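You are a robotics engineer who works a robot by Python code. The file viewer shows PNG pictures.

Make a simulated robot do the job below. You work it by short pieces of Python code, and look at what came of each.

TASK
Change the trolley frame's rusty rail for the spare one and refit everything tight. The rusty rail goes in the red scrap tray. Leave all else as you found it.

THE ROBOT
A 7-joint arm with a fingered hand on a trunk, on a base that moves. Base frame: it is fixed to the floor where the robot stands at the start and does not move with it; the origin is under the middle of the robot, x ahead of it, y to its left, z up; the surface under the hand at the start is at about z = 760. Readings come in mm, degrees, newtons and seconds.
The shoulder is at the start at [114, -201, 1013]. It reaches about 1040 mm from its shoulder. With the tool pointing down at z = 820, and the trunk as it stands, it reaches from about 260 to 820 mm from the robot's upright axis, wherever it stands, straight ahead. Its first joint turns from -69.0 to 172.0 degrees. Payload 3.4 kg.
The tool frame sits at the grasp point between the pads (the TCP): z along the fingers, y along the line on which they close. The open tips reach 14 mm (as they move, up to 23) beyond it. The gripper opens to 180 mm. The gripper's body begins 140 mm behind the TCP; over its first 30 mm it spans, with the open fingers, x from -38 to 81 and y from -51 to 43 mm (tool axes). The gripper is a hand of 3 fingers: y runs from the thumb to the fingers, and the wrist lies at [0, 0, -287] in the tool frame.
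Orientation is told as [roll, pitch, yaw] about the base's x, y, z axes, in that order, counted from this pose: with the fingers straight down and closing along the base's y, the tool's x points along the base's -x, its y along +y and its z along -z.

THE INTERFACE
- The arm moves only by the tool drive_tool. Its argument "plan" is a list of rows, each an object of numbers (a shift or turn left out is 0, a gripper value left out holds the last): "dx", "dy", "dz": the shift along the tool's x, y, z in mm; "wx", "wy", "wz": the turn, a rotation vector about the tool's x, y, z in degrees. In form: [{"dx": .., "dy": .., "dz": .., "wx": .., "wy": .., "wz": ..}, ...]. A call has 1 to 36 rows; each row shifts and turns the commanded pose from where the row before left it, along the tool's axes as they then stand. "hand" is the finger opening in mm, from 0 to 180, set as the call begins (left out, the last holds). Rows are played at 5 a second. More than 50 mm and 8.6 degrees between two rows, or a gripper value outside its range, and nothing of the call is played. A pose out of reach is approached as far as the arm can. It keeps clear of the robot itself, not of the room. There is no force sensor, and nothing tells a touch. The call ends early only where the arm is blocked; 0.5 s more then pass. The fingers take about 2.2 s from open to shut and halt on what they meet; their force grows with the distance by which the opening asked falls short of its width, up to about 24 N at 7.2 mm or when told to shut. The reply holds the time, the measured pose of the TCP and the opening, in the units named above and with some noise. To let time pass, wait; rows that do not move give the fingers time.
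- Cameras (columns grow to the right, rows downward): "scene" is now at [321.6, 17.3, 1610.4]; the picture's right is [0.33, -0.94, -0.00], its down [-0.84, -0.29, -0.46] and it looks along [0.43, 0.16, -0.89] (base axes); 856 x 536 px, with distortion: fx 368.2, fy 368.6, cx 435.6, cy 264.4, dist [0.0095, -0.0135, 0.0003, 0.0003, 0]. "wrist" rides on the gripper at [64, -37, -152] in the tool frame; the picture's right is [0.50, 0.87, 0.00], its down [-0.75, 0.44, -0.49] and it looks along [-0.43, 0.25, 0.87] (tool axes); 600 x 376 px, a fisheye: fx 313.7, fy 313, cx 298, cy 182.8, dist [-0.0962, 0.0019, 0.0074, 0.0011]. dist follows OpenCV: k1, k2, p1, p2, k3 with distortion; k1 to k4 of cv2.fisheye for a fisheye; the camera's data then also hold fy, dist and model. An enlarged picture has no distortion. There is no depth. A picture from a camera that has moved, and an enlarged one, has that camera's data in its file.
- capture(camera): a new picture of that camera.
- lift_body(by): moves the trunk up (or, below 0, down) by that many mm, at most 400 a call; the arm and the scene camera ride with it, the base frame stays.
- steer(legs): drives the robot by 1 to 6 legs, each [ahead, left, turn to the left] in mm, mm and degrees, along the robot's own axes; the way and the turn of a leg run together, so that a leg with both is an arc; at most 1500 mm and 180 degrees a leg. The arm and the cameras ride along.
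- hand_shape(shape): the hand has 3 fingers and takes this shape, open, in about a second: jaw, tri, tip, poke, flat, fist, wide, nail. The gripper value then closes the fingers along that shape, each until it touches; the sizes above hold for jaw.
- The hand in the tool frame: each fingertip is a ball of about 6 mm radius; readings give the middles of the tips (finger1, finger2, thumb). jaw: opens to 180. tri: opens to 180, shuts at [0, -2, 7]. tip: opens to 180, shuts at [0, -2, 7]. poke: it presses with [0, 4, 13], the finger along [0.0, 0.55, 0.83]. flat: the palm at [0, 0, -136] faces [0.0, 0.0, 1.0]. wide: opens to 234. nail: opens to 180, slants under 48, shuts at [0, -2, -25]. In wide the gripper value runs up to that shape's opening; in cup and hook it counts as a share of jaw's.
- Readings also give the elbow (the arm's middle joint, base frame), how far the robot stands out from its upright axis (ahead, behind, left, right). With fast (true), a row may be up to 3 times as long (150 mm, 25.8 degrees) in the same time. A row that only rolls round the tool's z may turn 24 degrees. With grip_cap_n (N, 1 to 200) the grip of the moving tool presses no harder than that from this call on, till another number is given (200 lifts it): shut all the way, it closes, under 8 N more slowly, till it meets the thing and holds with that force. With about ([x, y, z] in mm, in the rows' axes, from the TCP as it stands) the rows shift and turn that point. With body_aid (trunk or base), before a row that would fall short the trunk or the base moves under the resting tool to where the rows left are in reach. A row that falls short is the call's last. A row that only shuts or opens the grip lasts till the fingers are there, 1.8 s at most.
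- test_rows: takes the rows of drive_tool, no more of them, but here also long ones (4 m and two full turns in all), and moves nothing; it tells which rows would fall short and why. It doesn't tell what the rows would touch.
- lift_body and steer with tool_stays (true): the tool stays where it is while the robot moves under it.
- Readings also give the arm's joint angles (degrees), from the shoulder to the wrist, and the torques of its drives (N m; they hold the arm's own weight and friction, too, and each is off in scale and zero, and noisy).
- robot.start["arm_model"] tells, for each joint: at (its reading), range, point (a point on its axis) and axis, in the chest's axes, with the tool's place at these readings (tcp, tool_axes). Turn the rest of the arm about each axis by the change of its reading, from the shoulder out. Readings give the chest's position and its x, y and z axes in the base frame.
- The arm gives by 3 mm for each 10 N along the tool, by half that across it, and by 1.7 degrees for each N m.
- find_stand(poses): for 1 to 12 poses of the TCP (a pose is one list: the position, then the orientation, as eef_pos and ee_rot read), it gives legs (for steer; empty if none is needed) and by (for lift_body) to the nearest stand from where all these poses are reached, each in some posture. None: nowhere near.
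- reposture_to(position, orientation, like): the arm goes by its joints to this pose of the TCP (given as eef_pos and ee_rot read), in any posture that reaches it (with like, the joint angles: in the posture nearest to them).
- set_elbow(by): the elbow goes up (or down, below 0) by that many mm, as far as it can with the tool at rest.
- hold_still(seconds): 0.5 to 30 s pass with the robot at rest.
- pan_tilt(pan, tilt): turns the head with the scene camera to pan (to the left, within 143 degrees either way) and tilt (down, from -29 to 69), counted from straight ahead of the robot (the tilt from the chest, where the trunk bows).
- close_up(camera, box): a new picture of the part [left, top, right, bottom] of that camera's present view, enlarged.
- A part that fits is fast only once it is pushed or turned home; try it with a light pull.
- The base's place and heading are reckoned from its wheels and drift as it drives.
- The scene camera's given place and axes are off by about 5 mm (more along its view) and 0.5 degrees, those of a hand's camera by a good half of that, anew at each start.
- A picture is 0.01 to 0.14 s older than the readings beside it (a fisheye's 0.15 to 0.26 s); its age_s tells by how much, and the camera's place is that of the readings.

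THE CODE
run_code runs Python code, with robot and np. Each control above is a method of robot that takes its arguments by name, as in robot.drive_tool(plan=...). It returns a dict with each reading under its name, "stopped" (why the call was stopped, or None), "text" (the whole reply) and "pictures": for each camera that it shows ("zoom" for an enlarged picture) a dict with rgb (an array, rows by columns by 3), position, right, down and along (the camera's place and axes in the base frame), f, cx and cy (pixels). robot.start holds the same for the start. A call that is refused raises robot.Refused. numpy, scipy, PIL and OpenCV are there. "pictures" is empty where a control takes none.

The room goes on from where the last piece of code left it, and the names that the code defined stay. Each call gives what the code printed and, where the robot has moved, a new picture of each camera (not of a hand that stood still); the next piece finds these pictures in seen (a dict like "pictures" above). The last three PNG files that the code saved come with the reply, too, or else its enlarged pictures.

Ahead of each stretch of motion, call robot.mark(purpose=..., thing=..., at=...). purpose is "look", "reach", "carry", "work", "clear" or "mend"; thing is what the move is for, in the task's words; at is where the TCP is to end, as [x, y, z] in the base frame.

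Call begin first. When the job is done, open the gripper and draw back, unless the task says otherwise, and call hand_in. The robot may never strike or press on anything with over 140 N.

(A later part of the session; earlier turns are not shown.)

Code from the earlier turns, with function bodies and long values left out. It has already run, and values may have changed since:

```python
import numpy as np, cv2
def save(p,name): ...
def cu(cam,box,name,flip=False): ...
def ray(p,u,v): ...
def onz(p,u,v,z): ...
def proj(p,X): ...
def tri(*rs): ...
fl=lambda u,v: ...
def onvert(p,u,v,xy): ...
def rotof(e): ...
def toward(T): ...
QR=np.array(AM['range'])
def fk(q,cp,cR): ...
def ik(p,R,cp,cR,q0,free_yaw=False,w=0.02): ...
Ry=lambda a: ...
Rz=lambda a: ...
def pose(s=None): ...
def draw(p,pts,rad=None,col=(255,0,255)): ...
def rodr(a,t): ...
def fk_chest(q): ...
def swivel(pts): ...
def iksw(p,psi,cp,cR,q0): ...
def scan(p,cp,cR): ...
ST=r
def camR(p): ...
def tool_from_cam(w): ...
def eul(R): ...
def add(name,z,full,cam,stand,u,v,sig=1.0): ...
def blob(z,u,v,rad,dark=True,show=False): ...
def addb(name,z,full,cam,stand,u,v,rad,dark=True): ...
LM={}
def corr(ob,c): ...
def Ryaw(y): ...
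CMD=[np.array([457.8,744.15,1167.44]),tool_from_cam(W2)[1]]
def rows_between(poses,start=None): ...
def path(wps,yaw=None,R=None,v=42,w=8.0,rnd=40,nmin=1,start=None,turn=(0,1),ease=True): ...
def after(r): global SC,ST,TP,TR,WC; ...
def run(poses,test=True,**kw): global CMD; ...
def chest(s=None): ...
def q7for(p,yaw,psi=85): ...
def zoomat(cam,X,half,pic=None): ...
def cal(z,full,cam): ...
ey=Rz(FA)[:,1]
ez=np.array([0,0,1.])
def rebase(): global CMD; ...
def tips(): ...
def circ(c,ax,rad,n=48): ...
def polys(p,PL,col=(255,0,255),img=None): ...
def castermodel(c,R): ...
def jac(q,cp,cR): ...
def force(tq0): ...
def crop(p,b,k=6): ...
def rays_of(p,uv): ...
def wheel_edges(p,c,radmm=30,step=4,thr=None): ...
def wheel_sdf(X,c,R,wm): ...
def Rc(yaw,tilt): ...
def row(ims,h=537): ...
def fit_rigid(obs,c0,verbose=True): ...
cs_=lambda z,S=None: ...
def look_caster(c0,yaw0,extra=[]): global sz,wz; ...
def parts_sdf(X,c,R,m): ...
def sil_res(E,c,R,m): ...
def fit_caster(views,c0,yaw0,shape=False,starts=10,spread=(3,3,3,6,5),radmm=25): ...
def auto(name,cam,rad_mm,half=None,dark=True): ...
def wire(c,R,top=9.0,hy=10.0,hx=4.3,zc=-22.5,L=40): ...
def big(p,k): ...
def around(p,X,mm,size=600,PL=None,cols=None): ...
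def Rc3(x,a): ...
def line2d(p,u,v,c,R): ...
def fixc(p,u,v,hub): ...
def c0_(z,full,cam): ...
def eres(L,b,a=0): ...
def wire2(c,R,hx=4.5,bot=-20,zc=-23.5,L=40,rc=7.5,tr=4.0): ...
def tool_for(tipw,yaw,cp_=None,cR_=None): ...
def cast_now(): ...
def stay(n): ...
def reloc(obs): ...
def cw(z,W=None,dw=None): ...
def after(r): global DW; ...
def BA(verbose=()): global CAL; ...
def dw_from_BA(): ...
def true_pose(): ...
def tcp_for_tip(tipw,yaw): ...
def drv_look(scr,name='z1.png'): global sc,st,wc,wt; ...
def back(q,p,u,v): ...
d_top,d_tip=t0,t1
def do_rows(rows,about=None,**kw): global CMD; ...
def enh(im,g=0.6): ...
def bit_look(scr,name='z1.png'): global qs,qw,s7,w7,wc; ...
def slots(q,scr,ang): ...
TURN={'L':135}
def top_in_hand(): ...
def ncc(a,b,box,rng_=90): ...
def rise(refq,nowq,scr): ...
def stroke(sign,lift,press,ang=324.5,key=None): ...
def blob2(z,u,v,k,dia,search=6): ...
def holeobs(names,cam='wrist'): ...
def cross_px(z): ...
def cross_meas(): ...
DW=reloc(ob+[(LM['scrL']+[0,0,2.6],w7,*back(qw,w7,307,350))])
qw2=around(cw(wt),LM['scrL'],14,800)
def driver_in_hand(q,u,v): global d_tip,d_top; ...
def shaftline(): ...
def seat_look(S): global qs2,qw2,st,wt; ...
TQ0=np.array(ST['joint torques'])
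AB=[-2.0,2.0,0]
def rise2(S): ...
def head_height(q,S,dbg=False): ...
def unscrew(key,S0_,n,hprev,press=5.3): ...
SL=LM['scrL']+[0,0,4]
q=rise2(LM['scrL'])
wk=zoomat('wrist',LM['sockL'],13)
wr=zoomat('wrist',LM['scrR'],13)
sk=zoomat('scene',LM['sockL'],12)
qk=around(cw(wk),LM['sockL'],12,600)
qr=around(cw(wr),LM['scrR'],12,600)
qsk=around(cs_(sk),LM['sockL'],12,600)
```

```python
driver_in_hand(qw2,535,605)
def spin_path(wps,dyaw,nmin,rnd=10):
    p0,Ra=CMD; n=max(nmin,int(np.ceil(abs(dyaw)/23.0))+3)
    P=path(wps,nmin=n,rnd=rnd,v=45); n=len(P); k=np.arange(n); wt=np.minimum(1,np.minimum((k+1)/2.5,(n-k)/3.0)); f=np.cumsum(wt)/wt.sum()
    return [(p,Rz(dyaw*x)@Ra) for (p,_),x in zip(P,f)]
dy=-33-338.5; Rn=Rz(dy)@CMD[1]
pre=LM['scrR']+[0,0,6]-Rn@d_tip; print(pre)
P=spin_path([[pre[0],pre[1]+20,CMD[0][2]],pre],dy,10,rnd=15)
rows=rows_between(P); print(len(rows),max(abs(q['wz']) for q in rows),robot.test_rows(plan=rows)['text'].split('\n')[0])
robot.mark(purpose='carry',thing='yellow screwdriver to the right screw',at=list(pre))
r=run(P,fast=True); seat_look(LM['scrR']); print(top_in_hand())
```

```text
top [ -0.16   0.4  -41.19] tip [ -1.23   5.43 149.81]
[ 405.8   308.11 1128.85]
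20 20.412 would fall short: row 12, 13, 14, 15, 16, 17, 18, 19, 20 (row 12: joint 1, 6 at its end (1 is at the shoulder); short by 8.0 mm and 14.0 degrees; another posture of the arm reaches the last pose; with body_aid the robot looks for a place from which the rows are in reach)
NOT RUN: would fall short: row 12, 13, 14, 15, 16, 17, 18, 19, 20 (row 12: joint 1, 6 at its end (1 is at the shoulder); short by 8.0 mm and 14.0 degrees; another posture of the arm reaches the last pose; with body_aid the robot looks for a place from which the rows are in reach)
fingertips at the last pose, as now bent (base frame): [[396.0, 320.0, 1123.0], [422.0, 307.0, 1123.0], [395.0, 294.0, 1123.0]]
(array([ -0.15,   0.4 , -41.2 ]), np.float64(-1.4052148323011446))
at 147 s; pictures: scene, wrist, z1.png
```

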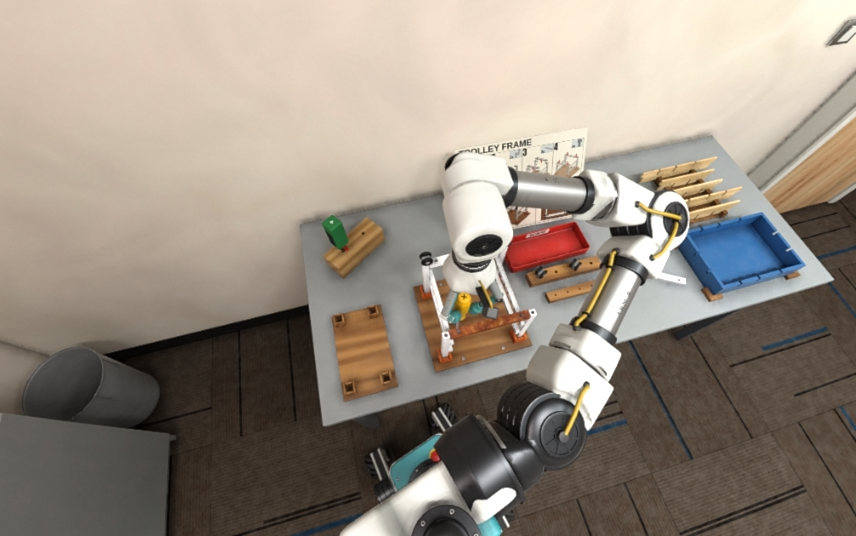

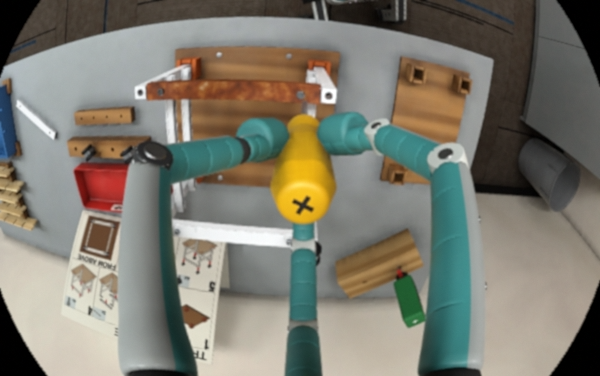

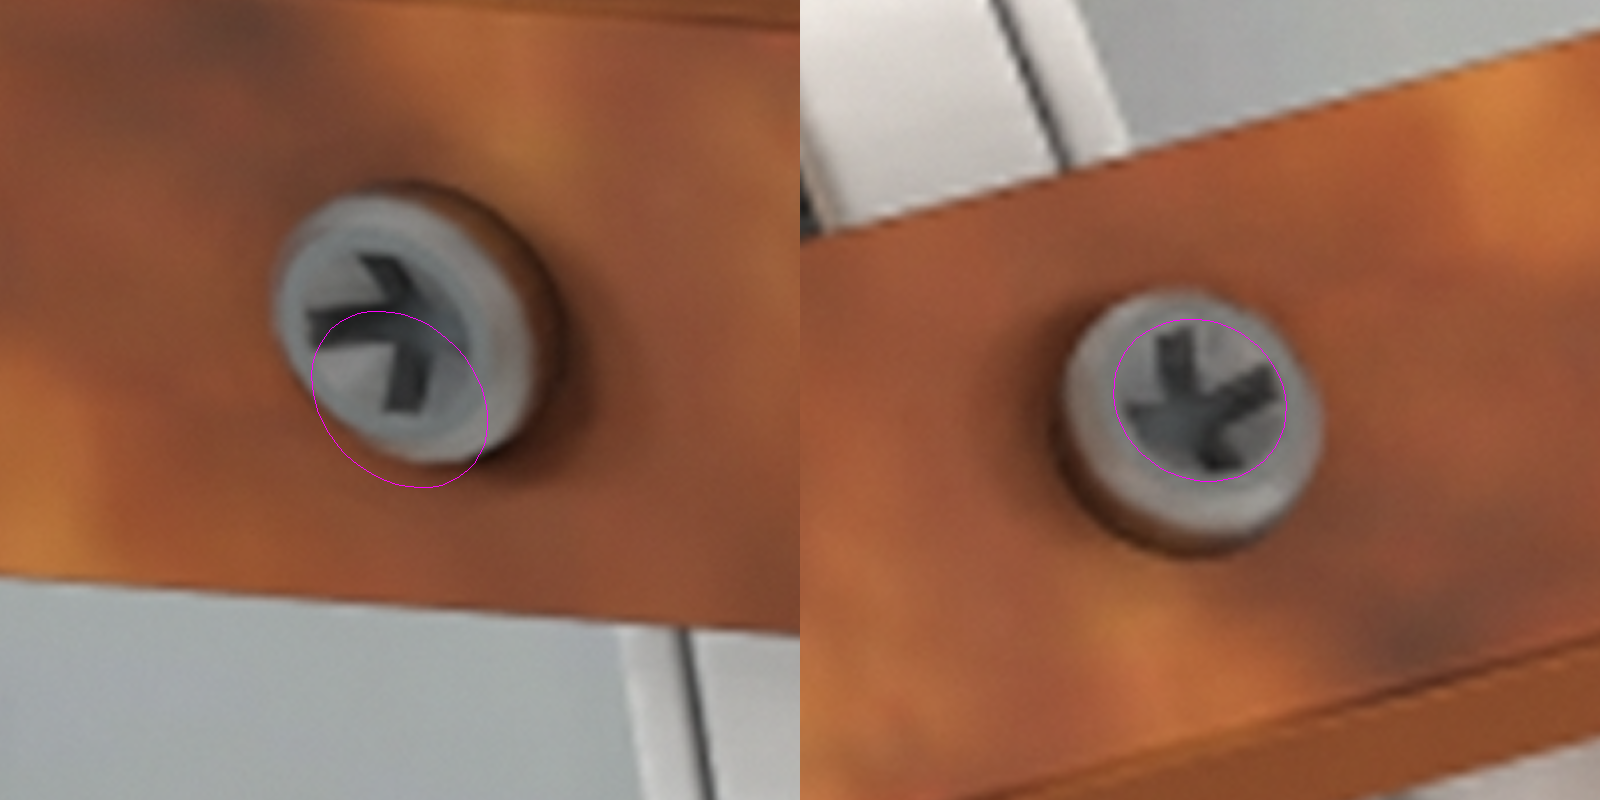

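```python
refR=qs2
def variant(r1,z):
    R1=Rz(-r1)@CMD[1]; e=np.r_[LM['scrR'][:2],z]
    P=spin_path([[e[0]-1,e[1]+20,CMD[0][2]],e],-r1,8,rnd=15)
    rest=371.5-r1; rows=rows_between(P)+[dict(wz=rest/2)]*2+[dict(dz=8.0)]+[dict(wz=-162.0)]*2
    return robot.test_rows(plan=rows)['text'].split('\n')[0]
for r1 in (40,60,100,160): print(r1,variant(r1,1130))
cp,cR=chest()
for z in (1120,):
    for a in scan([410,312,z],cp,cR): print(a[0],a[1],round(a[2],1))
```

```text
40 would fall short: row 5, 6, 7, 8, 9, 10, 11, 12, 13 (row 5: joint 1, 6 at its end (1 is at the shoulder); short by 16.0 mm and 3.0 degrees; another posture of the arm reaches the last pose; with body_aid the robot looks for a place from which the rows are in reach)
60 would fall short: row 5, 6, 7, 8, 9, 10, 11, 12, 13 (row 5: joint 1, 6 at its end (1 is at the shoulder); short by 14.0 mm and 5.0 degrees; another posture of the arm reaches the last pose; with body_aid the robot looks for a place from which the rows are in reach)
100 would fall short: row 5, 6, 7, 8, 9, 10, 11, 12, 13 (row 5: joint 1, 6 at its end (1 is at the shoulder); short by 14.0 mm and 8.0 degrees; another posture of the arm reaches the last pose; with body_aid the robot looks for a place from which the rows are in reach)
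160 would fall short: row 6, 7, 8, 9, 10, 11, 12, 13, 14, 15 (row 6: joint 1, 6 at its end (1 is at the shoulder); short by 7.0 mm and 6.0 degrees; another posture of the arm reaches the last pose; with body_aid the robot looks for a place from which the rows are in reach)
30 [ 25.63 165.63 -40.94 132.04 -29.41  60.26   0.  ] 0.0
45 [ 32.22 153.51 -35.19 130.17 -40.34  68.16   0.  ] 0.0
60 [ 38.64 141.04 -30.63 128.87 -49.02  77.88   0.  ] 0.0
75 [ 45.57 128.38 -27.69 127.98 -55.82  88.78   0.  ] 0.0
90 [ 54.65 115.71 -27.72 127.39 -61.11 100.45   0.  ] 0.0
105 [ 72.78 103.49 -37.39 127.   -65.17 112.59   0.  ] 0.0
120 [ 148.72   96.62 -105.27  126.75  -68.07  124.96    0.  ] 0.0
135 [ 207.33  105.7  -156.09  126.63  -69.58  137.32    0.  ] 0.0
150 [ 222.37  118.   -163.63  126.7   -68.75  149.29    0.  ] 0.0
at 147 s; pictures: scene, wrist
```

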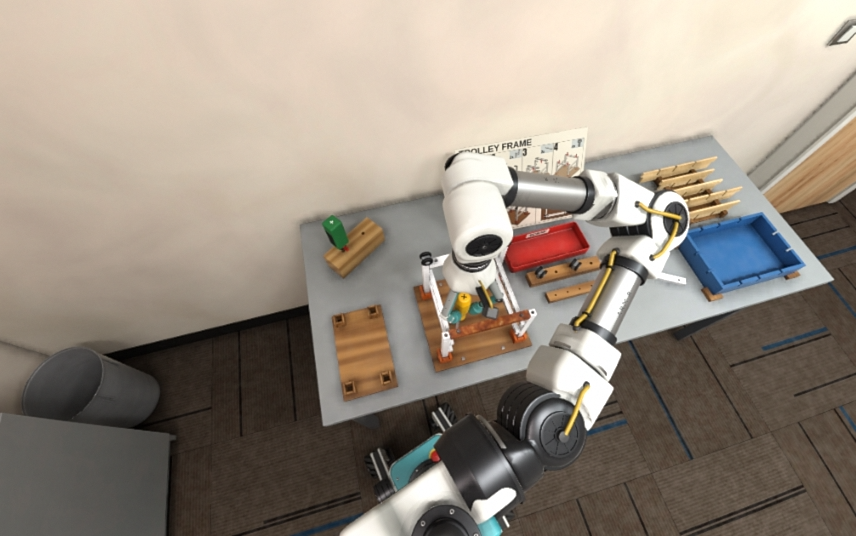

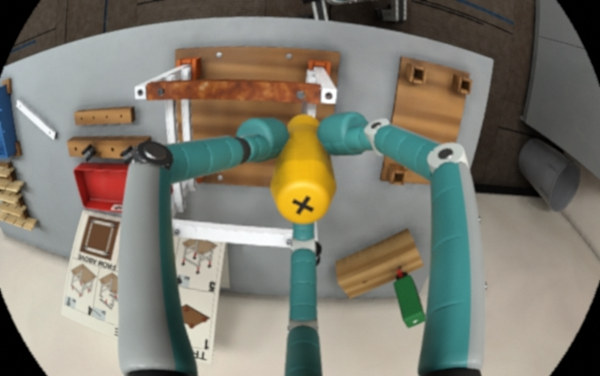

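```python
qa_=np.array(ST['joint angles']); cp,cR=chest()
qb_,e=q7for([406,308,1140],-33,88); print(qb_)
pa=fk(qa_,cp,cR)[0]
for s in np.linspace(0,1,9):
    p,R,_=fk(qa_+(qb_-qa_)*s,cp,cR); print(round(s,2),p+R@d_tip-pa+TP,round(np.degrees(np.arccos(-R[2,2])),1))
def variant2(mid,r1):
    e=np.r_[LM['scrR'][:2],1132]
    P=spin_path([[mid[0],450,1140],mid,[mid[0],325,1140],e],-r1,10,rnd=25)
    rest=371.5-r1; rows=rows_between(P)+([dict(wz=rest/2)]*2 if rest else [])+[dict(dz=10.0)]+[dict(wz=-162.0)]*2
    return robot.test_rows(plan=rows)['text'].split('\n')[0][:130]
for mid in ([440,390,1110],[440,390,1090],[440,390,1060],[480,390,1120],[480,390,1090]):
    print(mid,variant2(mid,371.5)); print('    ',variant2(mid,80))
```

```text
[ 232.42   60.7  -204.8   125.91  -58.07  100.28  164.32]
0.0 [399.44 476.35 992.54] 0.3
0.12 [411.55 452.43 995.51] 4.3
0.25 [ 420.38  423.73 1000.4 ] 7.9
0.38 [ 424.44  394.27 1005.85] 10.5
0.5 [ 424.46  367.63 1009.92] 11.7
0.62 [ 422.55  345.69 1011.02] 11.4
0.75 [ 420.48  328.67 1008.29] 9.3
0.88 [ 418.46  316.5  1001.22] 5.5
1.0 [415.48 310.48 989.49] 0.1
[440, 390, 1110] would fall short: row 14, 15, 16, 17, 18, 19, 20, 21, 22, 23 (row 14: joint 1, 6 at its end (1 is at the shoulder); short by 14.0 
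     would fall short: row 7, 8, 9, 10, 11, 12, 13, 14, 15 (row 7: joint 1, 6 at its end (1 is at the shoulder); short by 20.0 mm and 7
[440, 390, 1090] would fall short: row 14, 15, 16, 17, 18, 19, 20, 21, 22, 23 (row 14: joint 1, 6 at its end (1 is at the shoulder); short by 12.0 
     would fall short: row 7, 8, 9, 10, 11, 12, 13, 14, 15 (row 7: joint 6 at its end (1 is at the shoulder); short by 23.0 mm and 8.0 
[440, 390, 1060] every row is in reach
     every row is in reach
[480, 390, 1120] would fall short: row 14, 15, 16, 17, 18, 19, 20, 21, 22, 23 (row 14: joint 1, 6 at its end (1 is at the shoulder); short by 17.0 
     would fall short: row 7, 8, 9, 10, 11, 12, 13, 14, 15 (row 7: joint 1, 6 at its end (1 is at the shoulder); short by 24.0 mm and 7
[480, 390, 1090] would fall short: row 14, 15, 16, 17, 18, 19, 20, 21, 22, 23 (row 14: joint 1, 6 at its end (1 is at the shoulder); short by 12.0 
     would fall short: row 7, 8, 9, 10, 11, 12, 13, 14, 15 (row 7: joint 1, 6 at its end (1 is at the shoulder); short by 21.0 mm and 6
at 147 s; pictures: scene, wrist
```

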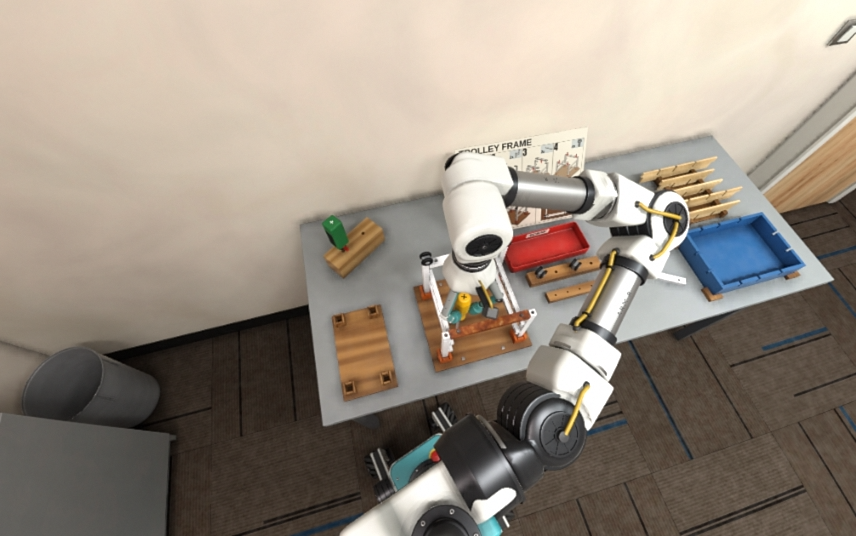

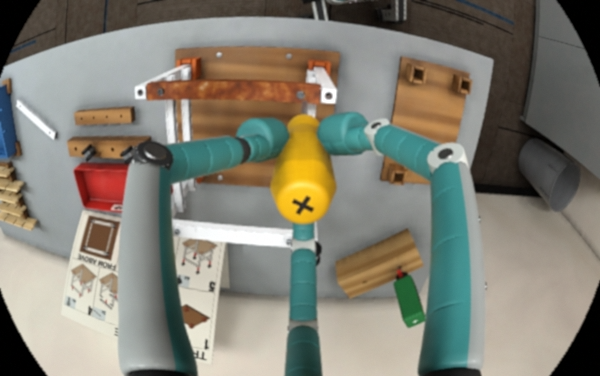

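```python
qb_=np.array([52.42,119.3,-24.8,125.91,-58.07,100.28,164.32])
for s in np.linspace(0,1,9):
    p,R,_=fk(qa_+(qb_-qa_)*s,cp,cR); print(round(s,2),p-pa+TP,p+R@d_tip-pa+TP,round(np.degrees(np.arccos(-R[2,2])),1))
```

```text
0.0 [ 395.65  471.66 1142.33] [399.44 476.35 992.54] 0.3
0.12 [ 398.38  461.41 1133.33] [395.89 475.46 984.1 ] 5.9
0.25 [ 401.87  446.1  1125.73] [393.34 466.16 977.41] 10.3
0.38 [ 405.31  426.25 1119.75] [391.32 450.97 972.55] 12.9
0.5 [ 408.01  402.82 1116.02] [390.97 431.61 969.88] 13.7
0.62 [ 409.63  377.19 1115.44] [393.69 408.21 969.63] 12.7
0.75 [ 410.27  351.16 1118.88] [399.7  379.96 972.13] 9.9
0.88 [ 410.55  326.88 1126.87] [407.61 346.73 978.31] 5.6
1.0 [ 411.46  306.65 1139.32] [415.46 310.56 989.51] 0.1
at 147 s; pictures: none, as the robot has not moved
```

```python
import inspect
print({k:np.round(v,1) for k,v in LM.items()})
print(CMD,AB,TURN,DW)
p=robot.capture(camera='scene')['pictures']['scene']; w=robot.capture(camera='wrist')['pictures']['wrist']
save(cv2.resize(p['rgb'],None,fx=2,fy=2,interpolation=cv2.INTER_CUBIC),'z1.png'); save(cv2.resize(w['rgb'],None,fx=2,fy=2,interpolation=cv2.INTER_CUBIC),'z2.png')
```

```text
{'c1': array([580.8, 164.4, 785.1]), 'c2': array([585.4, 104.6, 784.7]), 'c3': array([589.8,  44.7, 784.6]), 'c4': array([594.3, -15.2, 784.6]), 'gtop': array([761.2, 746.5, 984.2]), 'hubFL': array([581.7, 511.1, 992.6]), 'hubFR': array([597.4, 300. , 992.4]), 'hubL': array([382.4, 496.5, 992.5]), 'hubR': array([398.1, 285.2, 991.9]), 'r1': array([ 564.7, -128.9,  770.6]), 'r2': array([ 491.9, -271.3,  770.2]), 's1': array([513.3, 129.4, 777. ]), 's2': array([516.3,  89.5, 776.9]), 's3': array([519.3,  49.6, 776.8]), 's4': array([522.2,   9.7, 776.9]), 'scrFL': array([597.4, 486.6, 973. ]), 'scrL': array([398.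 , 471.8, 973.3]), 'scrR': array([409.8, 312. , 973. ]), 'ytop': array([816.8, 679.8, 954. ]), 'scrFR': array([609.1, 326.8, 972.8]), 'yhole': array([815.8, 681.8, 827.3]), 'sockL': array([395.8, 501.7, 968. ]), 'sockR': array([412. , 282.1, 967.9])}
[array([ 397.14,  472.23, 1141.82]), array([[-0.93,  0.37, -0.  ],
       [ 0.37,  0.93,  0.  ],
       [-0.  , -0.  , -1.  ]])] [-2.0, 2.0, 0] {'L': 2578.0} [0. 0. 0. 0. 0. 0.]
at 147 s; pictures: z1.png, z2.png
```

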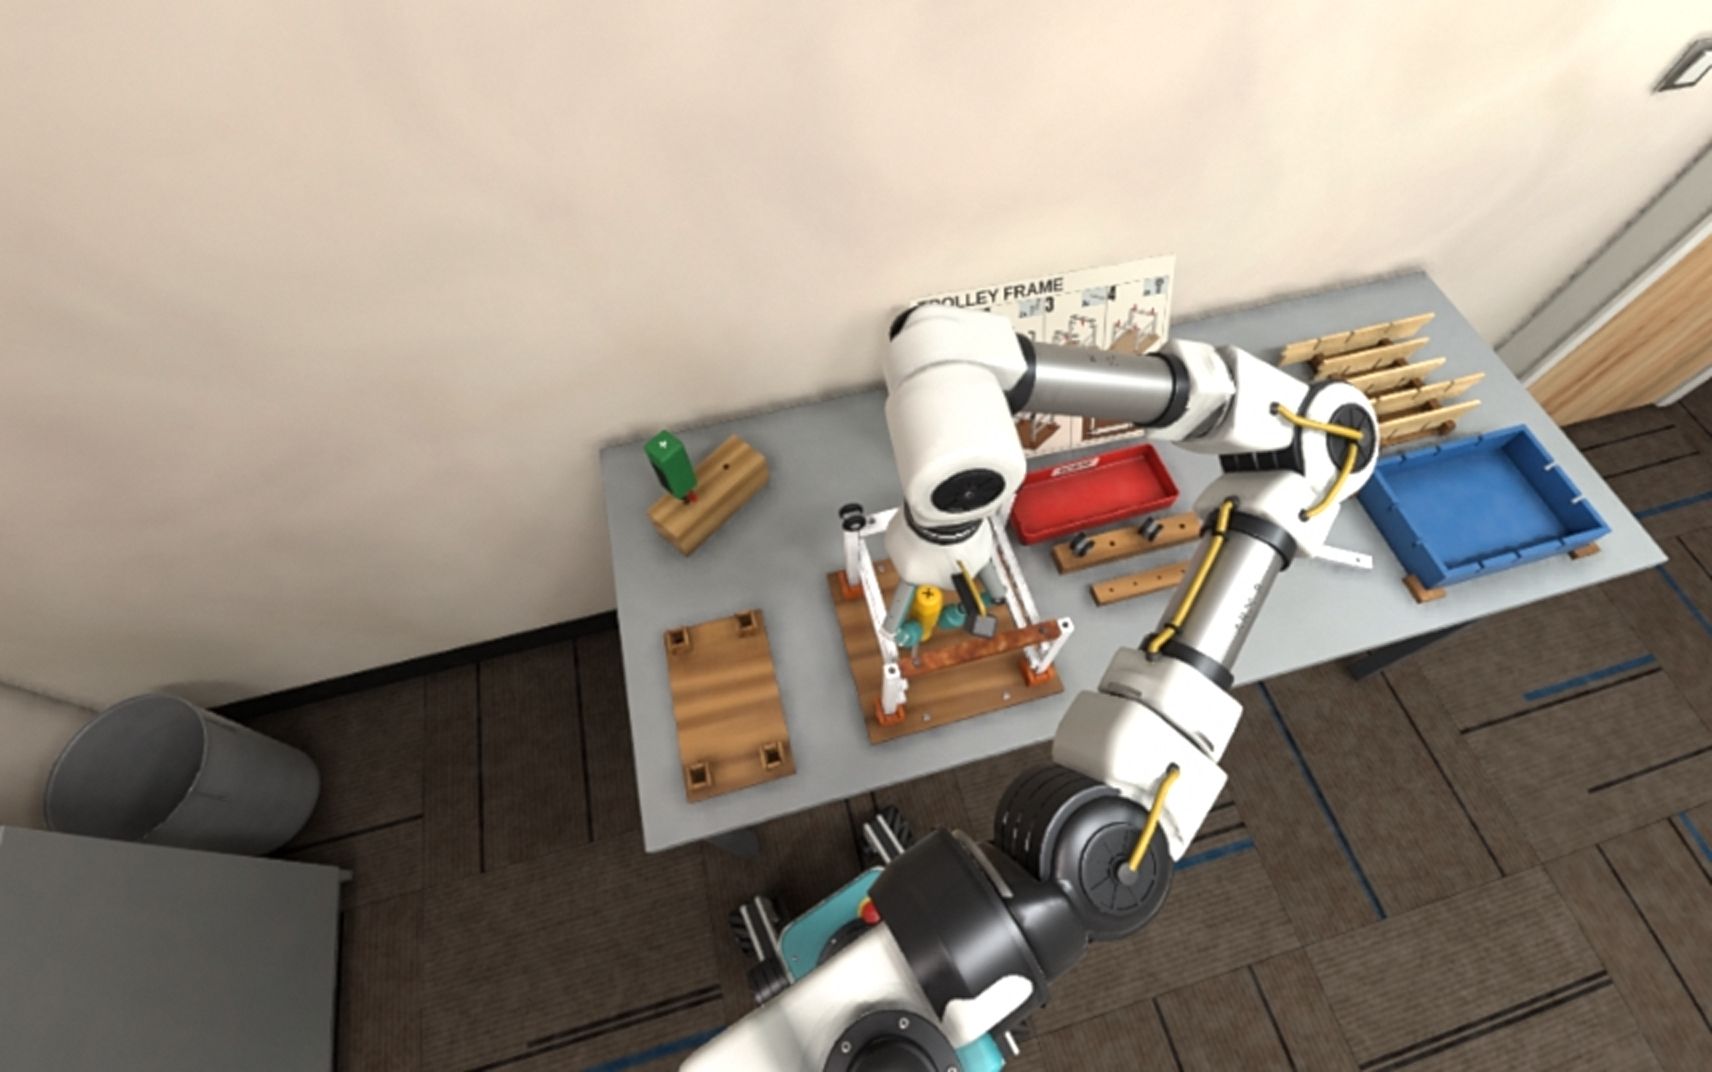

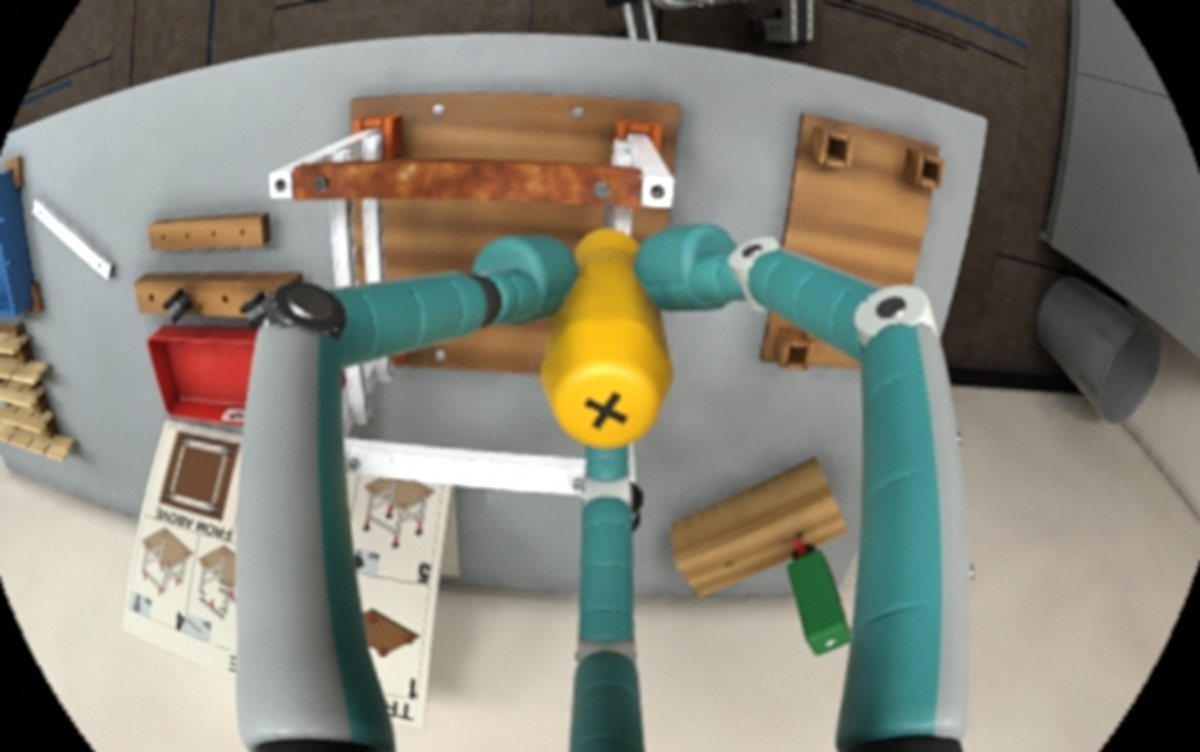

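```python
cp,cR=chest()
for dz in (0,80,110):
    for p in ([398,472,1125],[404,392,1135],[410,312,1122],[816,680,916],[816,680,1001]):
        print(dz,p,[(s[0],round(s[3]),s[4]) for s in scan(p,cp+[0,0,dz],cR) if s[2]<1 and s[3]>3])
```

```text
0 [398, 472, 1125] [(90, 14, np.int64(4)), (105, 3, np.int64(6))]
0 [404, 392, 1135] [(60, 12, np.int64(2)), (75, 14, np.int64(4)), (90, 14, np.int64(6))]
0 [410, 312, 1122] [(60, 6, np.int64(2)), (75, 16, np.int64(4)), (90, 14, np.int64(6))]
0 [816, 680, 916] [(60, 13, np.int64(3)), (75, 31, np.int64(4)), (90, 26, np.int64(6)), (105, 19, np.int64(6)), (120, 13, np.int64(6)), (135, 8, np.int64(6))]
0 [816, 680, 1001] [(60, 12, np.int64(3)), (75, 25, np.int64(6)), (90, 19, np.int64(6)), (105, 13, np.int64(6)), (120, 7, np.int64(6))]
80 [398, 472, 1125] [(90, 7, np.int64(4)), (105, 6, np.int64(6))]
80 [404, 392, 1135] [(45, 3, np.int64(2)), (60, 7, np.int64(4)), (75, 7, np.int64(4)), (90, 8, np.int64(4)), (105, 6, np.int64(6))]
80 [410, 312, 1122] [(60, 10, np.int64(4)), (75, 10, np.int64(4)), (90, 11, np.int64(4)), (105, 6, np.int64(6))]
80 [816, 680, 916] [(60, 12, np.int64(3)), (75, 28, np.int64(4)), (90, 28, np.int64(4)), (105, 26, np.int64(6)), (120, 20, np.int64(6)), (135, 13, np.int64(5))]
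80 [816, 680, 1001] [(60, 13, np.int64(3)), (75, 31, np.int64(4)), (90, 25, np.int64(6)), (105, 19, np.int64(6)), (120, 13, np.int64(6)), (135, 8, np.int64(6))]
110 [398, 472, 1125] [(90, 6, np.int64(4)), (105, 6, np.int64(4))]
110 [404, 392, 1135] [(45, 4, np.int64(4)), (60, 5, np.int64(4)), (75, 6, np.int64(4)), (90, 6, np.int64(4)), (105, 6, np.int64(4))]
110 [410, 312, 1122] [(60, 8, np.int64(4)), (75, 9, np.int64(4)), (90, 9, np.int64(4)), (105, 7, np.int64(6))]
110 [816, 680, 916] [(60, 10, np.int64(3)), (75, 26, np.int64(4)), (90, 25, np.int64(4)), (105, 26, np.int64(4)), (120, 23, np.int64(6)), (135, 11, np.int64(5))]
110 [816, 680, 1001] [(60, 13, np.int64(3)), (75, 31, np.int64(4)), (90, 27, np.int64(6)), (105, 21, np.int64(6)), (120, 15, np.int64(6)), (135, 10, np.int64(6))]
at 147 s; pictures: none, as the robot has not moved
```

```python
robot.mark(purpose='carry',thing='screwdriver to the right screw',at=[406,308,1132])
r=robot.lift_body(by=75,tool_stays=True); print(r['text']); after(r)
print(CMD[0],eul(CMD[1]))
def tryp(P,**kw):
    return robot.test_rows(plan=rows_between(P),**kw)['text'][:400]
for wps in ([[406,308,1135]],[[425,400,1141],[406,308,1135]],[[445,400,1141],[406,308,1135]]):
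    P=spin_path(wps,-371.5,10,rnd=70); print(len(P),tryp(P))
```

```text
time: 149.2
eef_pos: [396.5, 471.4, 1142.7]
ee_rot: [0.0, 0.1, -21.5]
gripper_width: 24.6
shape: jaw
fingertips: [[14.3, 6.5, 5.6], [-14.9, 9.8, 5.9], [0.3, -15.2, 5.9]]
joint angles: [110.4, 71.0, -84.7, 134.5, -68.6, 102.3, -161.5]
joint torques: [13.42, -3.47, 6.23, -2.77, 1.03, -0.05, -0.08]
elbow: [409.3, 129.5, 1341.5]
trunk travel left (down, up): [-395.0, 147.0]
robot x, y, heading: [52.2, 587.8, 20.5]
stands out: [390.0, 291.0, 263.0, 632.0]
chest position: [62.1, 585.6, 1288.8]
chest axes: [[0.9343, 0.3559, -0.018], [-0.3559, 0.9345, 0.0051], [0.0186, 0.0017, 0.9998]]
head pan, tilt: [-32.1, 62.0]
t 149.2 stop None | tcp [ 397.64  471.84 1141.63] [  0.04   0.09 -21.62] | read [396.5, 471.4, 1142.7] | err [ 0.49 -0.39 -0.19] [ 0.04  0.09 -0.12] | w 24.6
   q [110.4, 71.0, -84.7, 134.5, -68.6, 102.3, -161.5] tq [13.42, -3.47, 6.23, -2.77, 1.03, -0.05, -0.08] tips [[14.3, 6.5, 5.6], [-14.9, 9.8, 5.9], [0.3, -15.2, 5.9]] chest [62.1, 585.6, 1288.8]
[ 397.14  472.23 1141.82] [  0.    0.  -21.5]
20 every row is in reach
fingertips at the last pose, as now bent (base frame): [[396.0, 320.0, 1129.0], [422.0, 307.0, 1129.0], [396.0, 294.0, 1129.0]]
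20 every row is in reach
fingertips at the last pose, as now bent (base frame): [[396.0, 320.0, 1129.0], [422.0, 306.0, 1129.0], [396.0, 294.0, 1129.0]]
20 every row is in reach
fingertips at the last pose, as now bent (base frame): [[396.0, 320.0, 1129.0], [422.0, 307.0, 1129.0], [396.0, 294.0, 1129.0]]
at 149 s; pictures: scene, wrist
```

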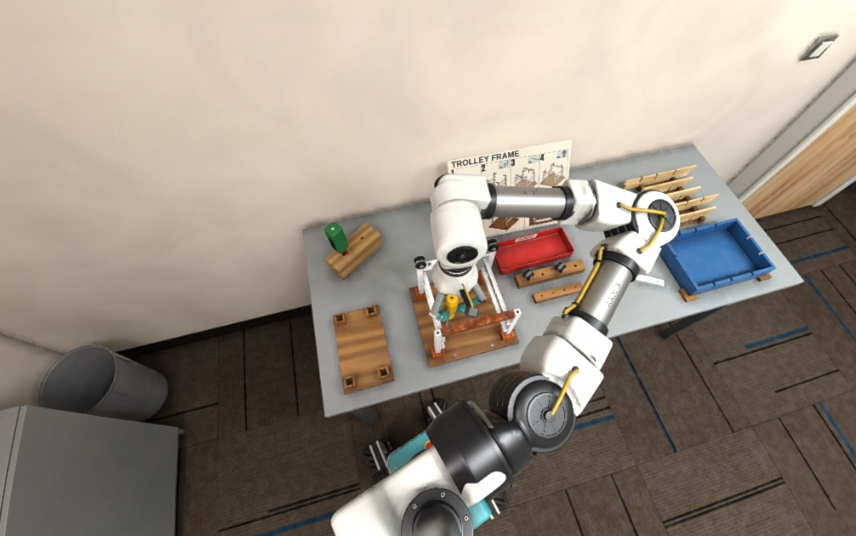

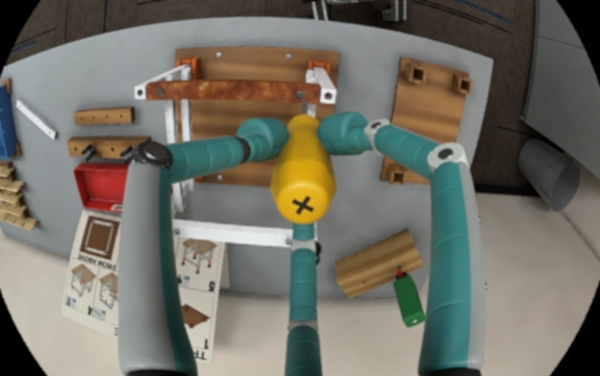

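```python
print(QR[6])
S=LM['scrR']; st=zoomat('scene',S,12); q=around(cs_(st),S,14,800)
st2=zoomat('scene',LM['sockL'],12); q2=around(cs_(st2),LM['sockL'],14,800)
save(np.hstack([polys(q,[circ(S,ez,3),circ(S,ez,4.5)]),polys(q2,[circ(LM['sockL'],ez,4.35)])]),'z1.png')
print(head_height(q,S))
R=Ryaw(-33); T=S-R@d_tip+[0,0,8]; print(T,q7for(T,-33,80))
P=spin_path([T],-371.5,10); print(tryp(P))
```

```text
[-172.  172.]
(5.29, array([401. , 397.5]), array([10.55, 10.4 ]))
[ 405.8   308.11 1130.85] (array([ 228.82,   60.53, -217.55,  131.83,  -66.42,   87.51,  164.76]), np.float64(0.0))
every row is in reach
fingertips at the last pose, as now bent (base frame): [[396.0, 320.0, 1125.0], [422.0, 307.0, 1125.0], [396.0, 294.0, 1125.0]]
at 149 s; pictures: scene, wrist, z1.png
```

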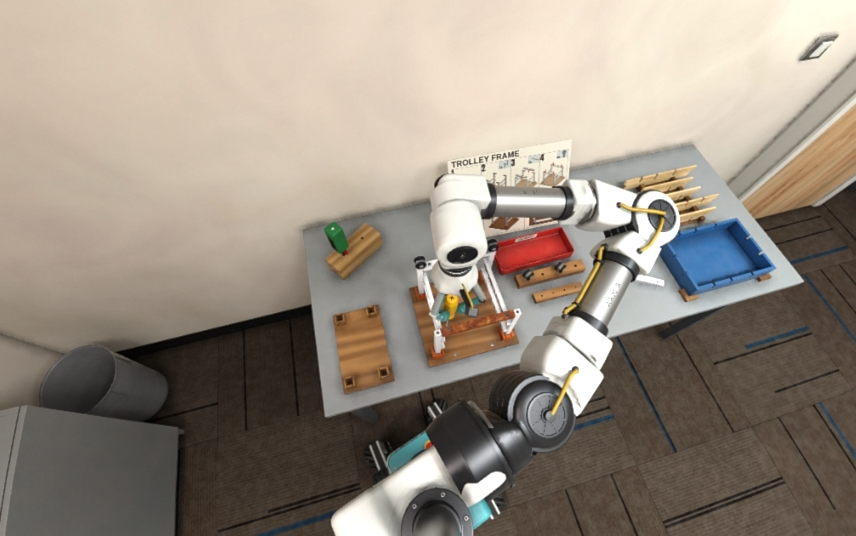

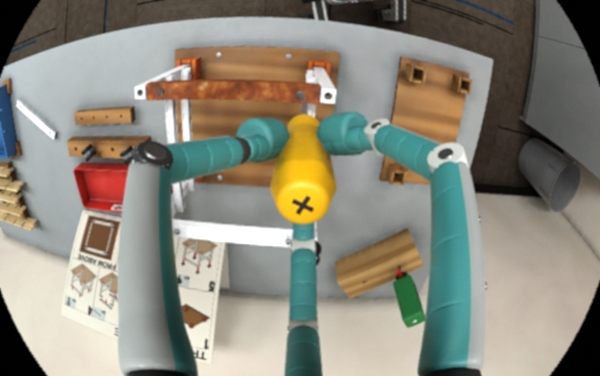

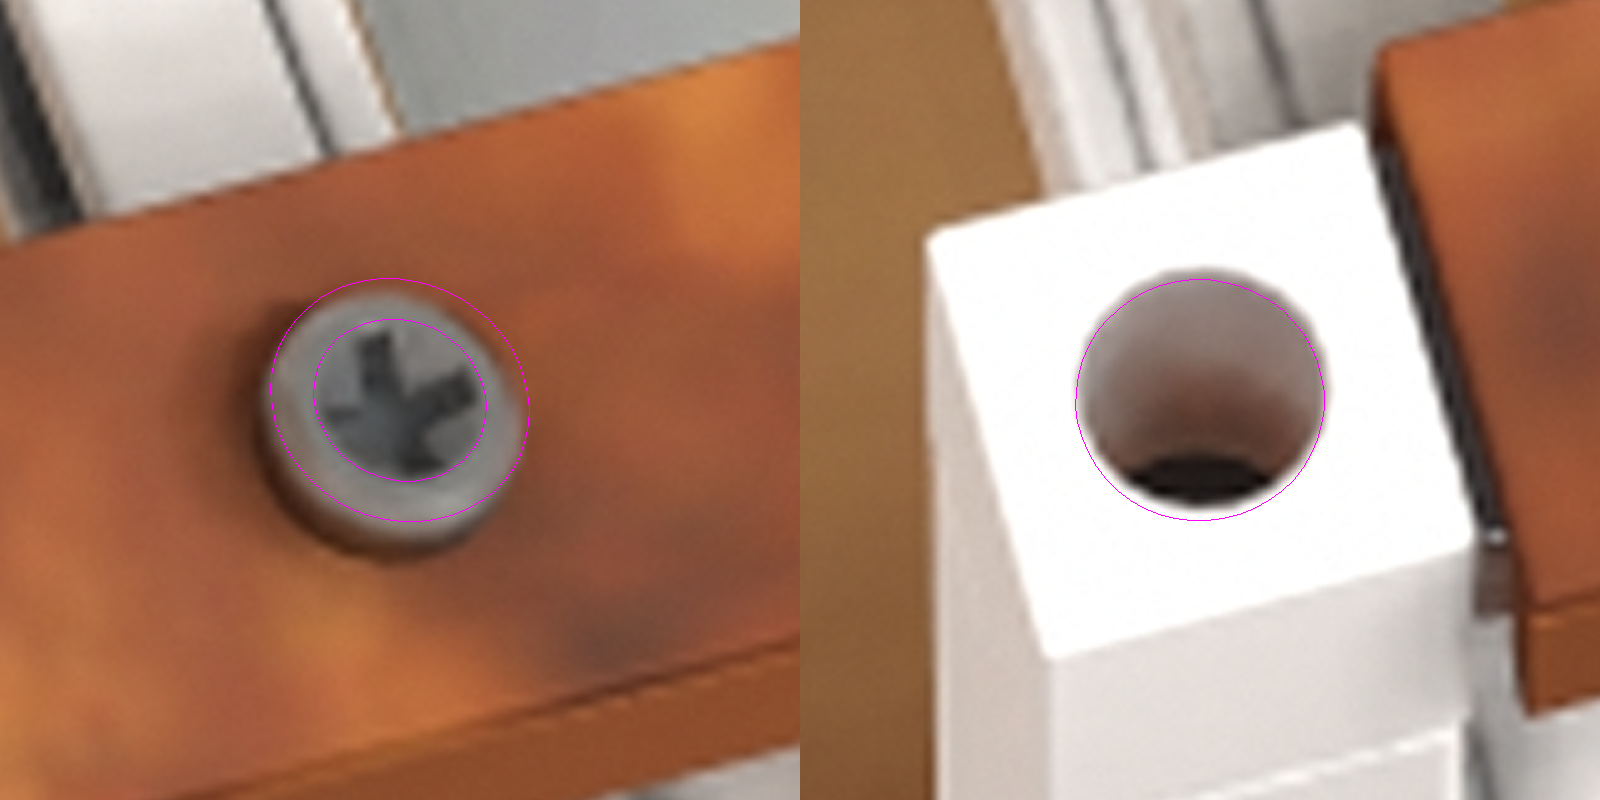

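```python
robot.mark(purpose='reach',thing='right screw',at=list(T))
r=run(P,fast=True)
TQ0=np.array(ST['joint torques']); print(top_in_hand())
seat_look(S)
```

```text
t 154.0 stop None | tcp [ 403.16  307.6  1131.53] [ -0.07   0.11 -32.88] | read [403.4, 305.9, 1129.5] | err [-2.64 -0.51  0.68] [-0.07  0.11  0.12] | w 24.3
   q [86.9, 105.2, -62.3, 132.4, -72.8, 106.8, 173.7] tq [3.99, 1.98, 5.93, -1.6, 0.83, -0.21, -0.14] tips [[14.3, 6.5, 5.6], [-14.9, 9.8, 5.9], [0.3, -15.2, 5.9]] chest [60.4, 584.0, 1291.7]
(array([ -0.29,  -0.17, -41.19]), np.float64(-1.0467534896065969))
at 154 s; pictures: scene, wrist, z1.png
```

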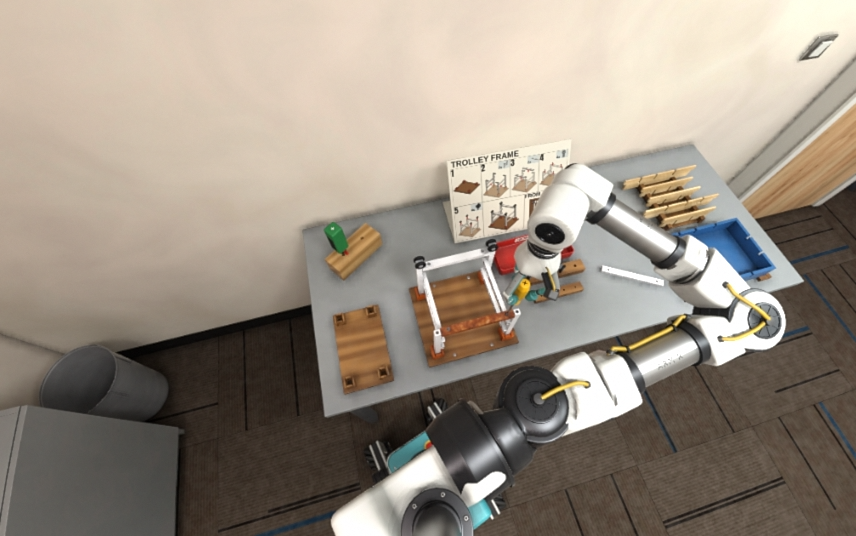

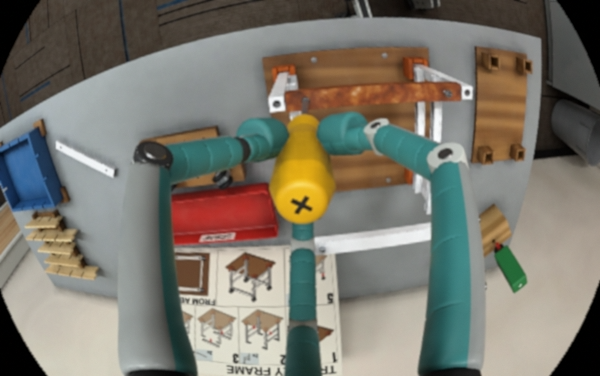

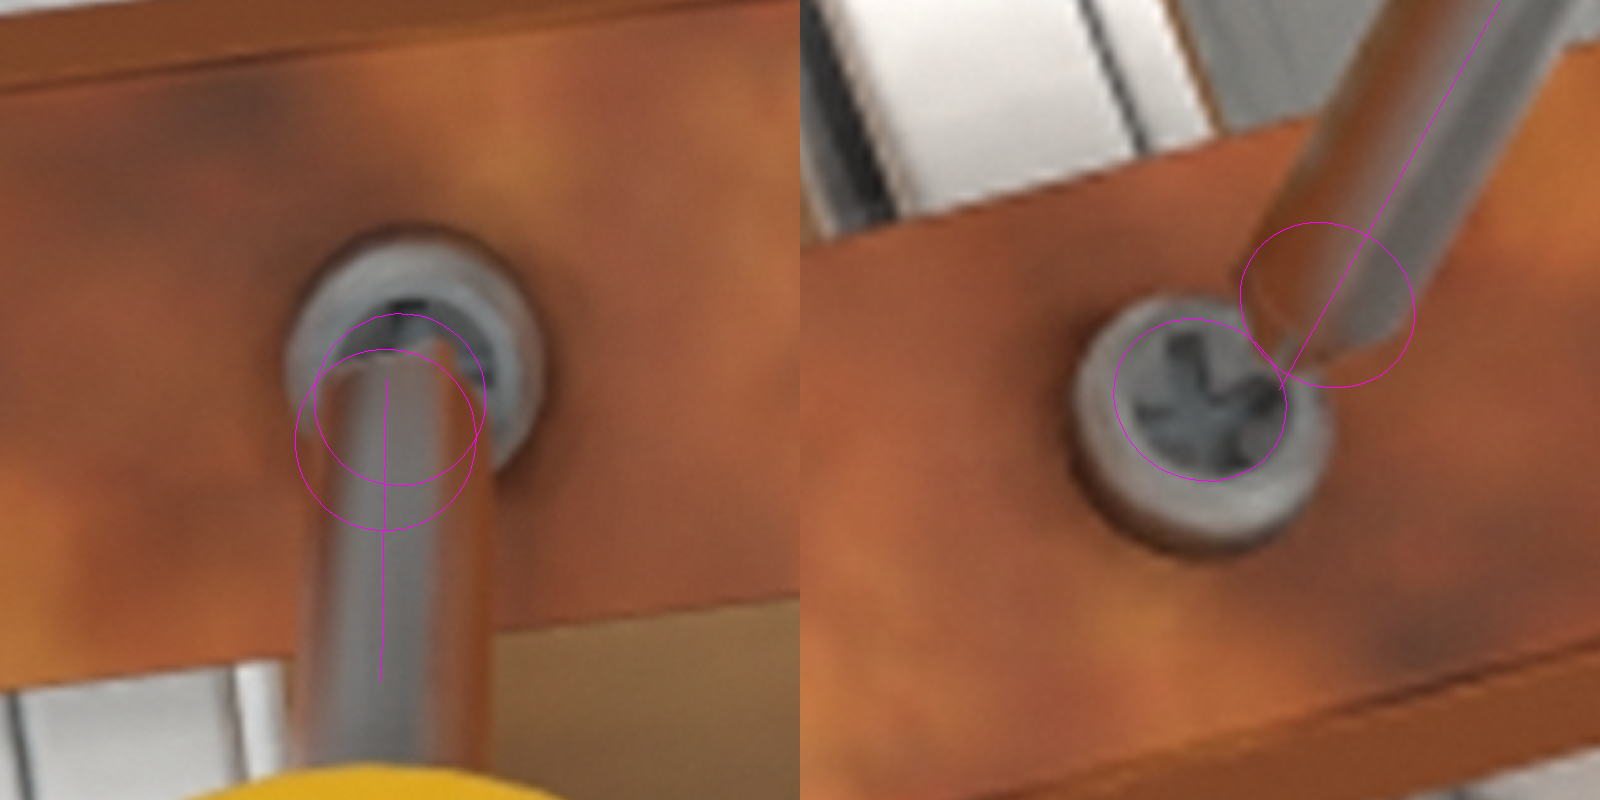

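```python
R=Ryaw(-26); T=S-R@d_tip+[1.0,0.2,3]
robot.mark(purpose='reach',thing='right screw',at=list(T))
r=run(path([T],R=R,nmin=3)); TQ0=np.array(ST['joint torques']); print('tip',TP+TR@d_tip)
seat_look(S)
```

```text
t 155.1 stop None | tcp [ 406.23  307.32 1125.73] [ -0.03   0.41 -26.19] | read [404.9, 305.8, 1127.0] | err [-1.07 -0.53 -0.12] [-0.03  0.41 -0.19] | w 24.3
   q [79.7, 106.7, -57.5, 132.4, -72.6, 103.9, 165.7] tq [3.71, 4.17, 6.41, -2.03, 1.01, -0.19, -0.13] tips [[14.3, 6.5, 5.6], [-14.9, 9.8, 5.9], [0.3, -15.2, 5.9]] chest [61.1, 583.1, 1290.2]
tip [408.74 312.05 975.91]
at 155 s; pictures: scene, wrist, z1.png
```

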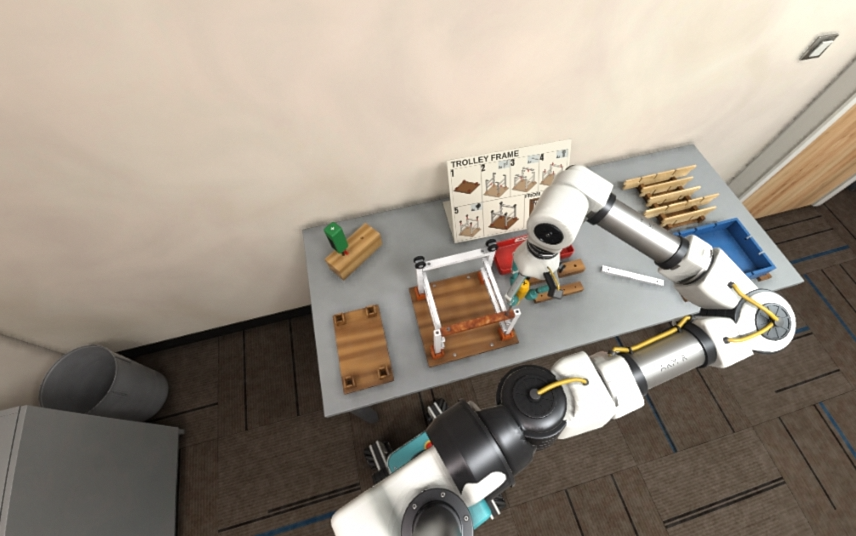

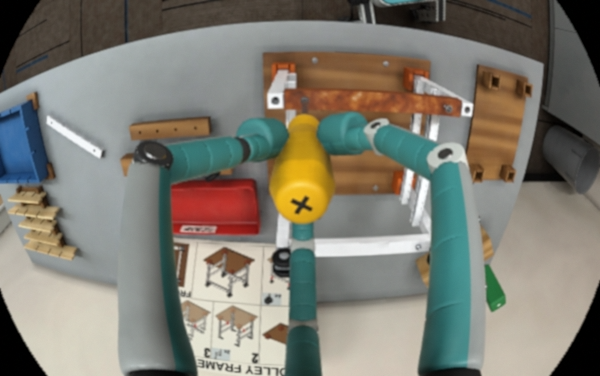

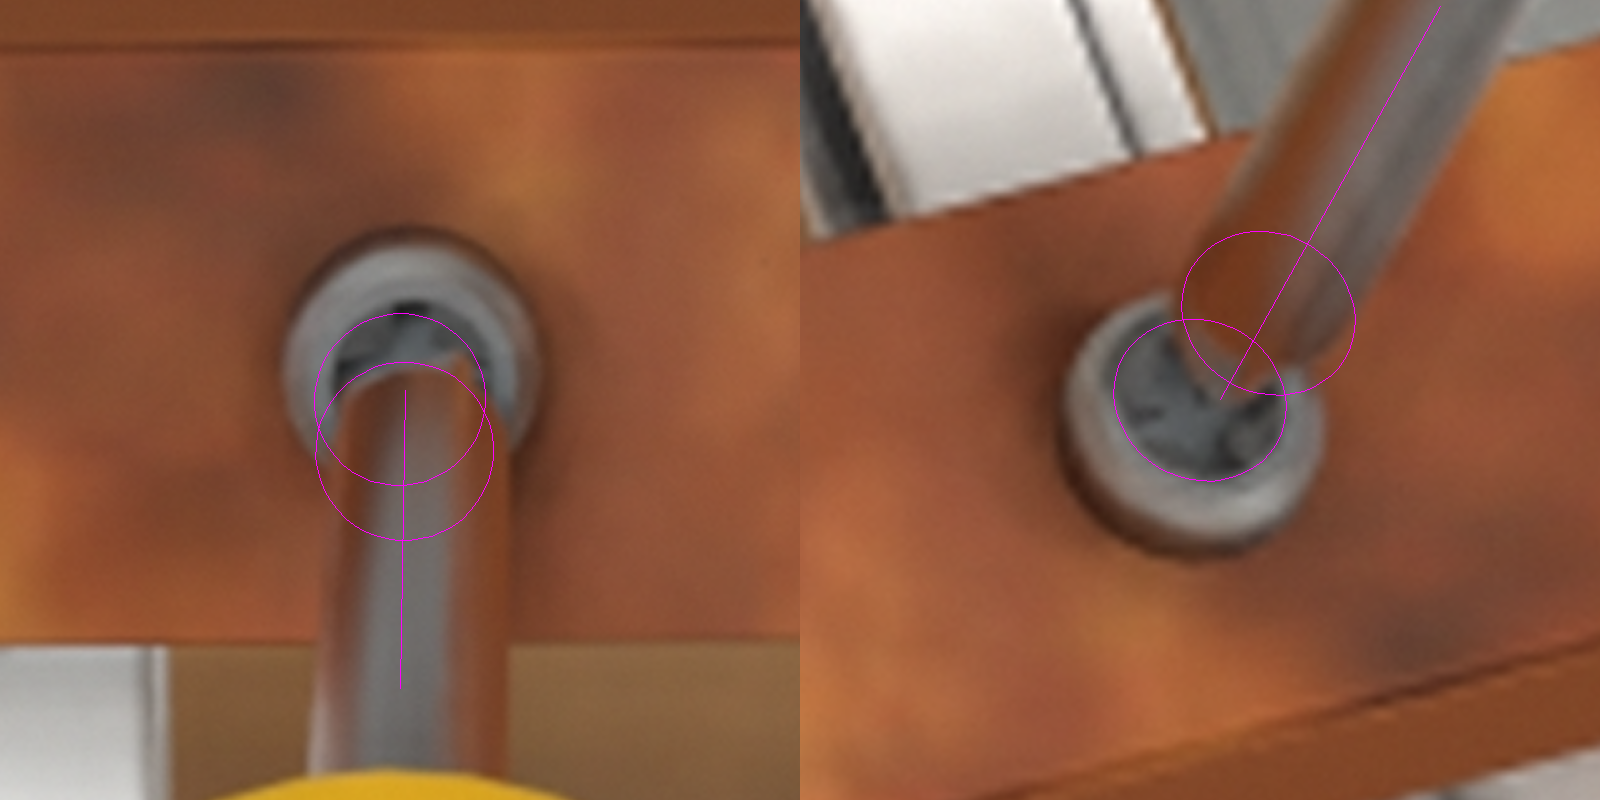

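```python
AB=[-1.0,3.5,0]; TURN['R']=0.
R=CMD[1]; p1=CMD[0]+[0.6,0,-3]; p2=p1+[0,0,-4]; p3=p2+R@(np.r_[d_tip[:2],0]-np.array(AB))+[0,0,-3.5]
robot.mark(purpose='work',thing='right screw',at=list(p3))
r=run([(p1,R),(p2,R),((p2+p3)/2,R),(p3,R)]); print(force(TQ0),top_in_hand()[0],'tip',TP+TR@d_tip)
seat_look(S)
```

```text
t 156.2 stop None | tcp [ 407.1   307.48 1119.75] [ -0.1    0.26 -26.2 ] | read [405.2, 307.3, 1120.3] | err [-1.85 -2.01  4.4 ] [-0.1   0.26 -0.2 ] | w 24.9
   q [75.3, 107.7, -55.4, 132.7, -72.9, 101.3, 165.1] tq [1.4, 4.86, 3.43, -1.01, 0.08, -0.42, -0.1] tips [[14.6, 6.8, 5.9], [-14.9, 9.8, 5.9], [0.3, -15.2, 5.9]] chest [60.5, 583.4, 1289.7]
[  0.84   0.17 -12.04] [  0.68  -0.28 -41.89] tip [409.88 311.88 969.92]
at 156 s; pictures: scene, wrist, z1.png
```

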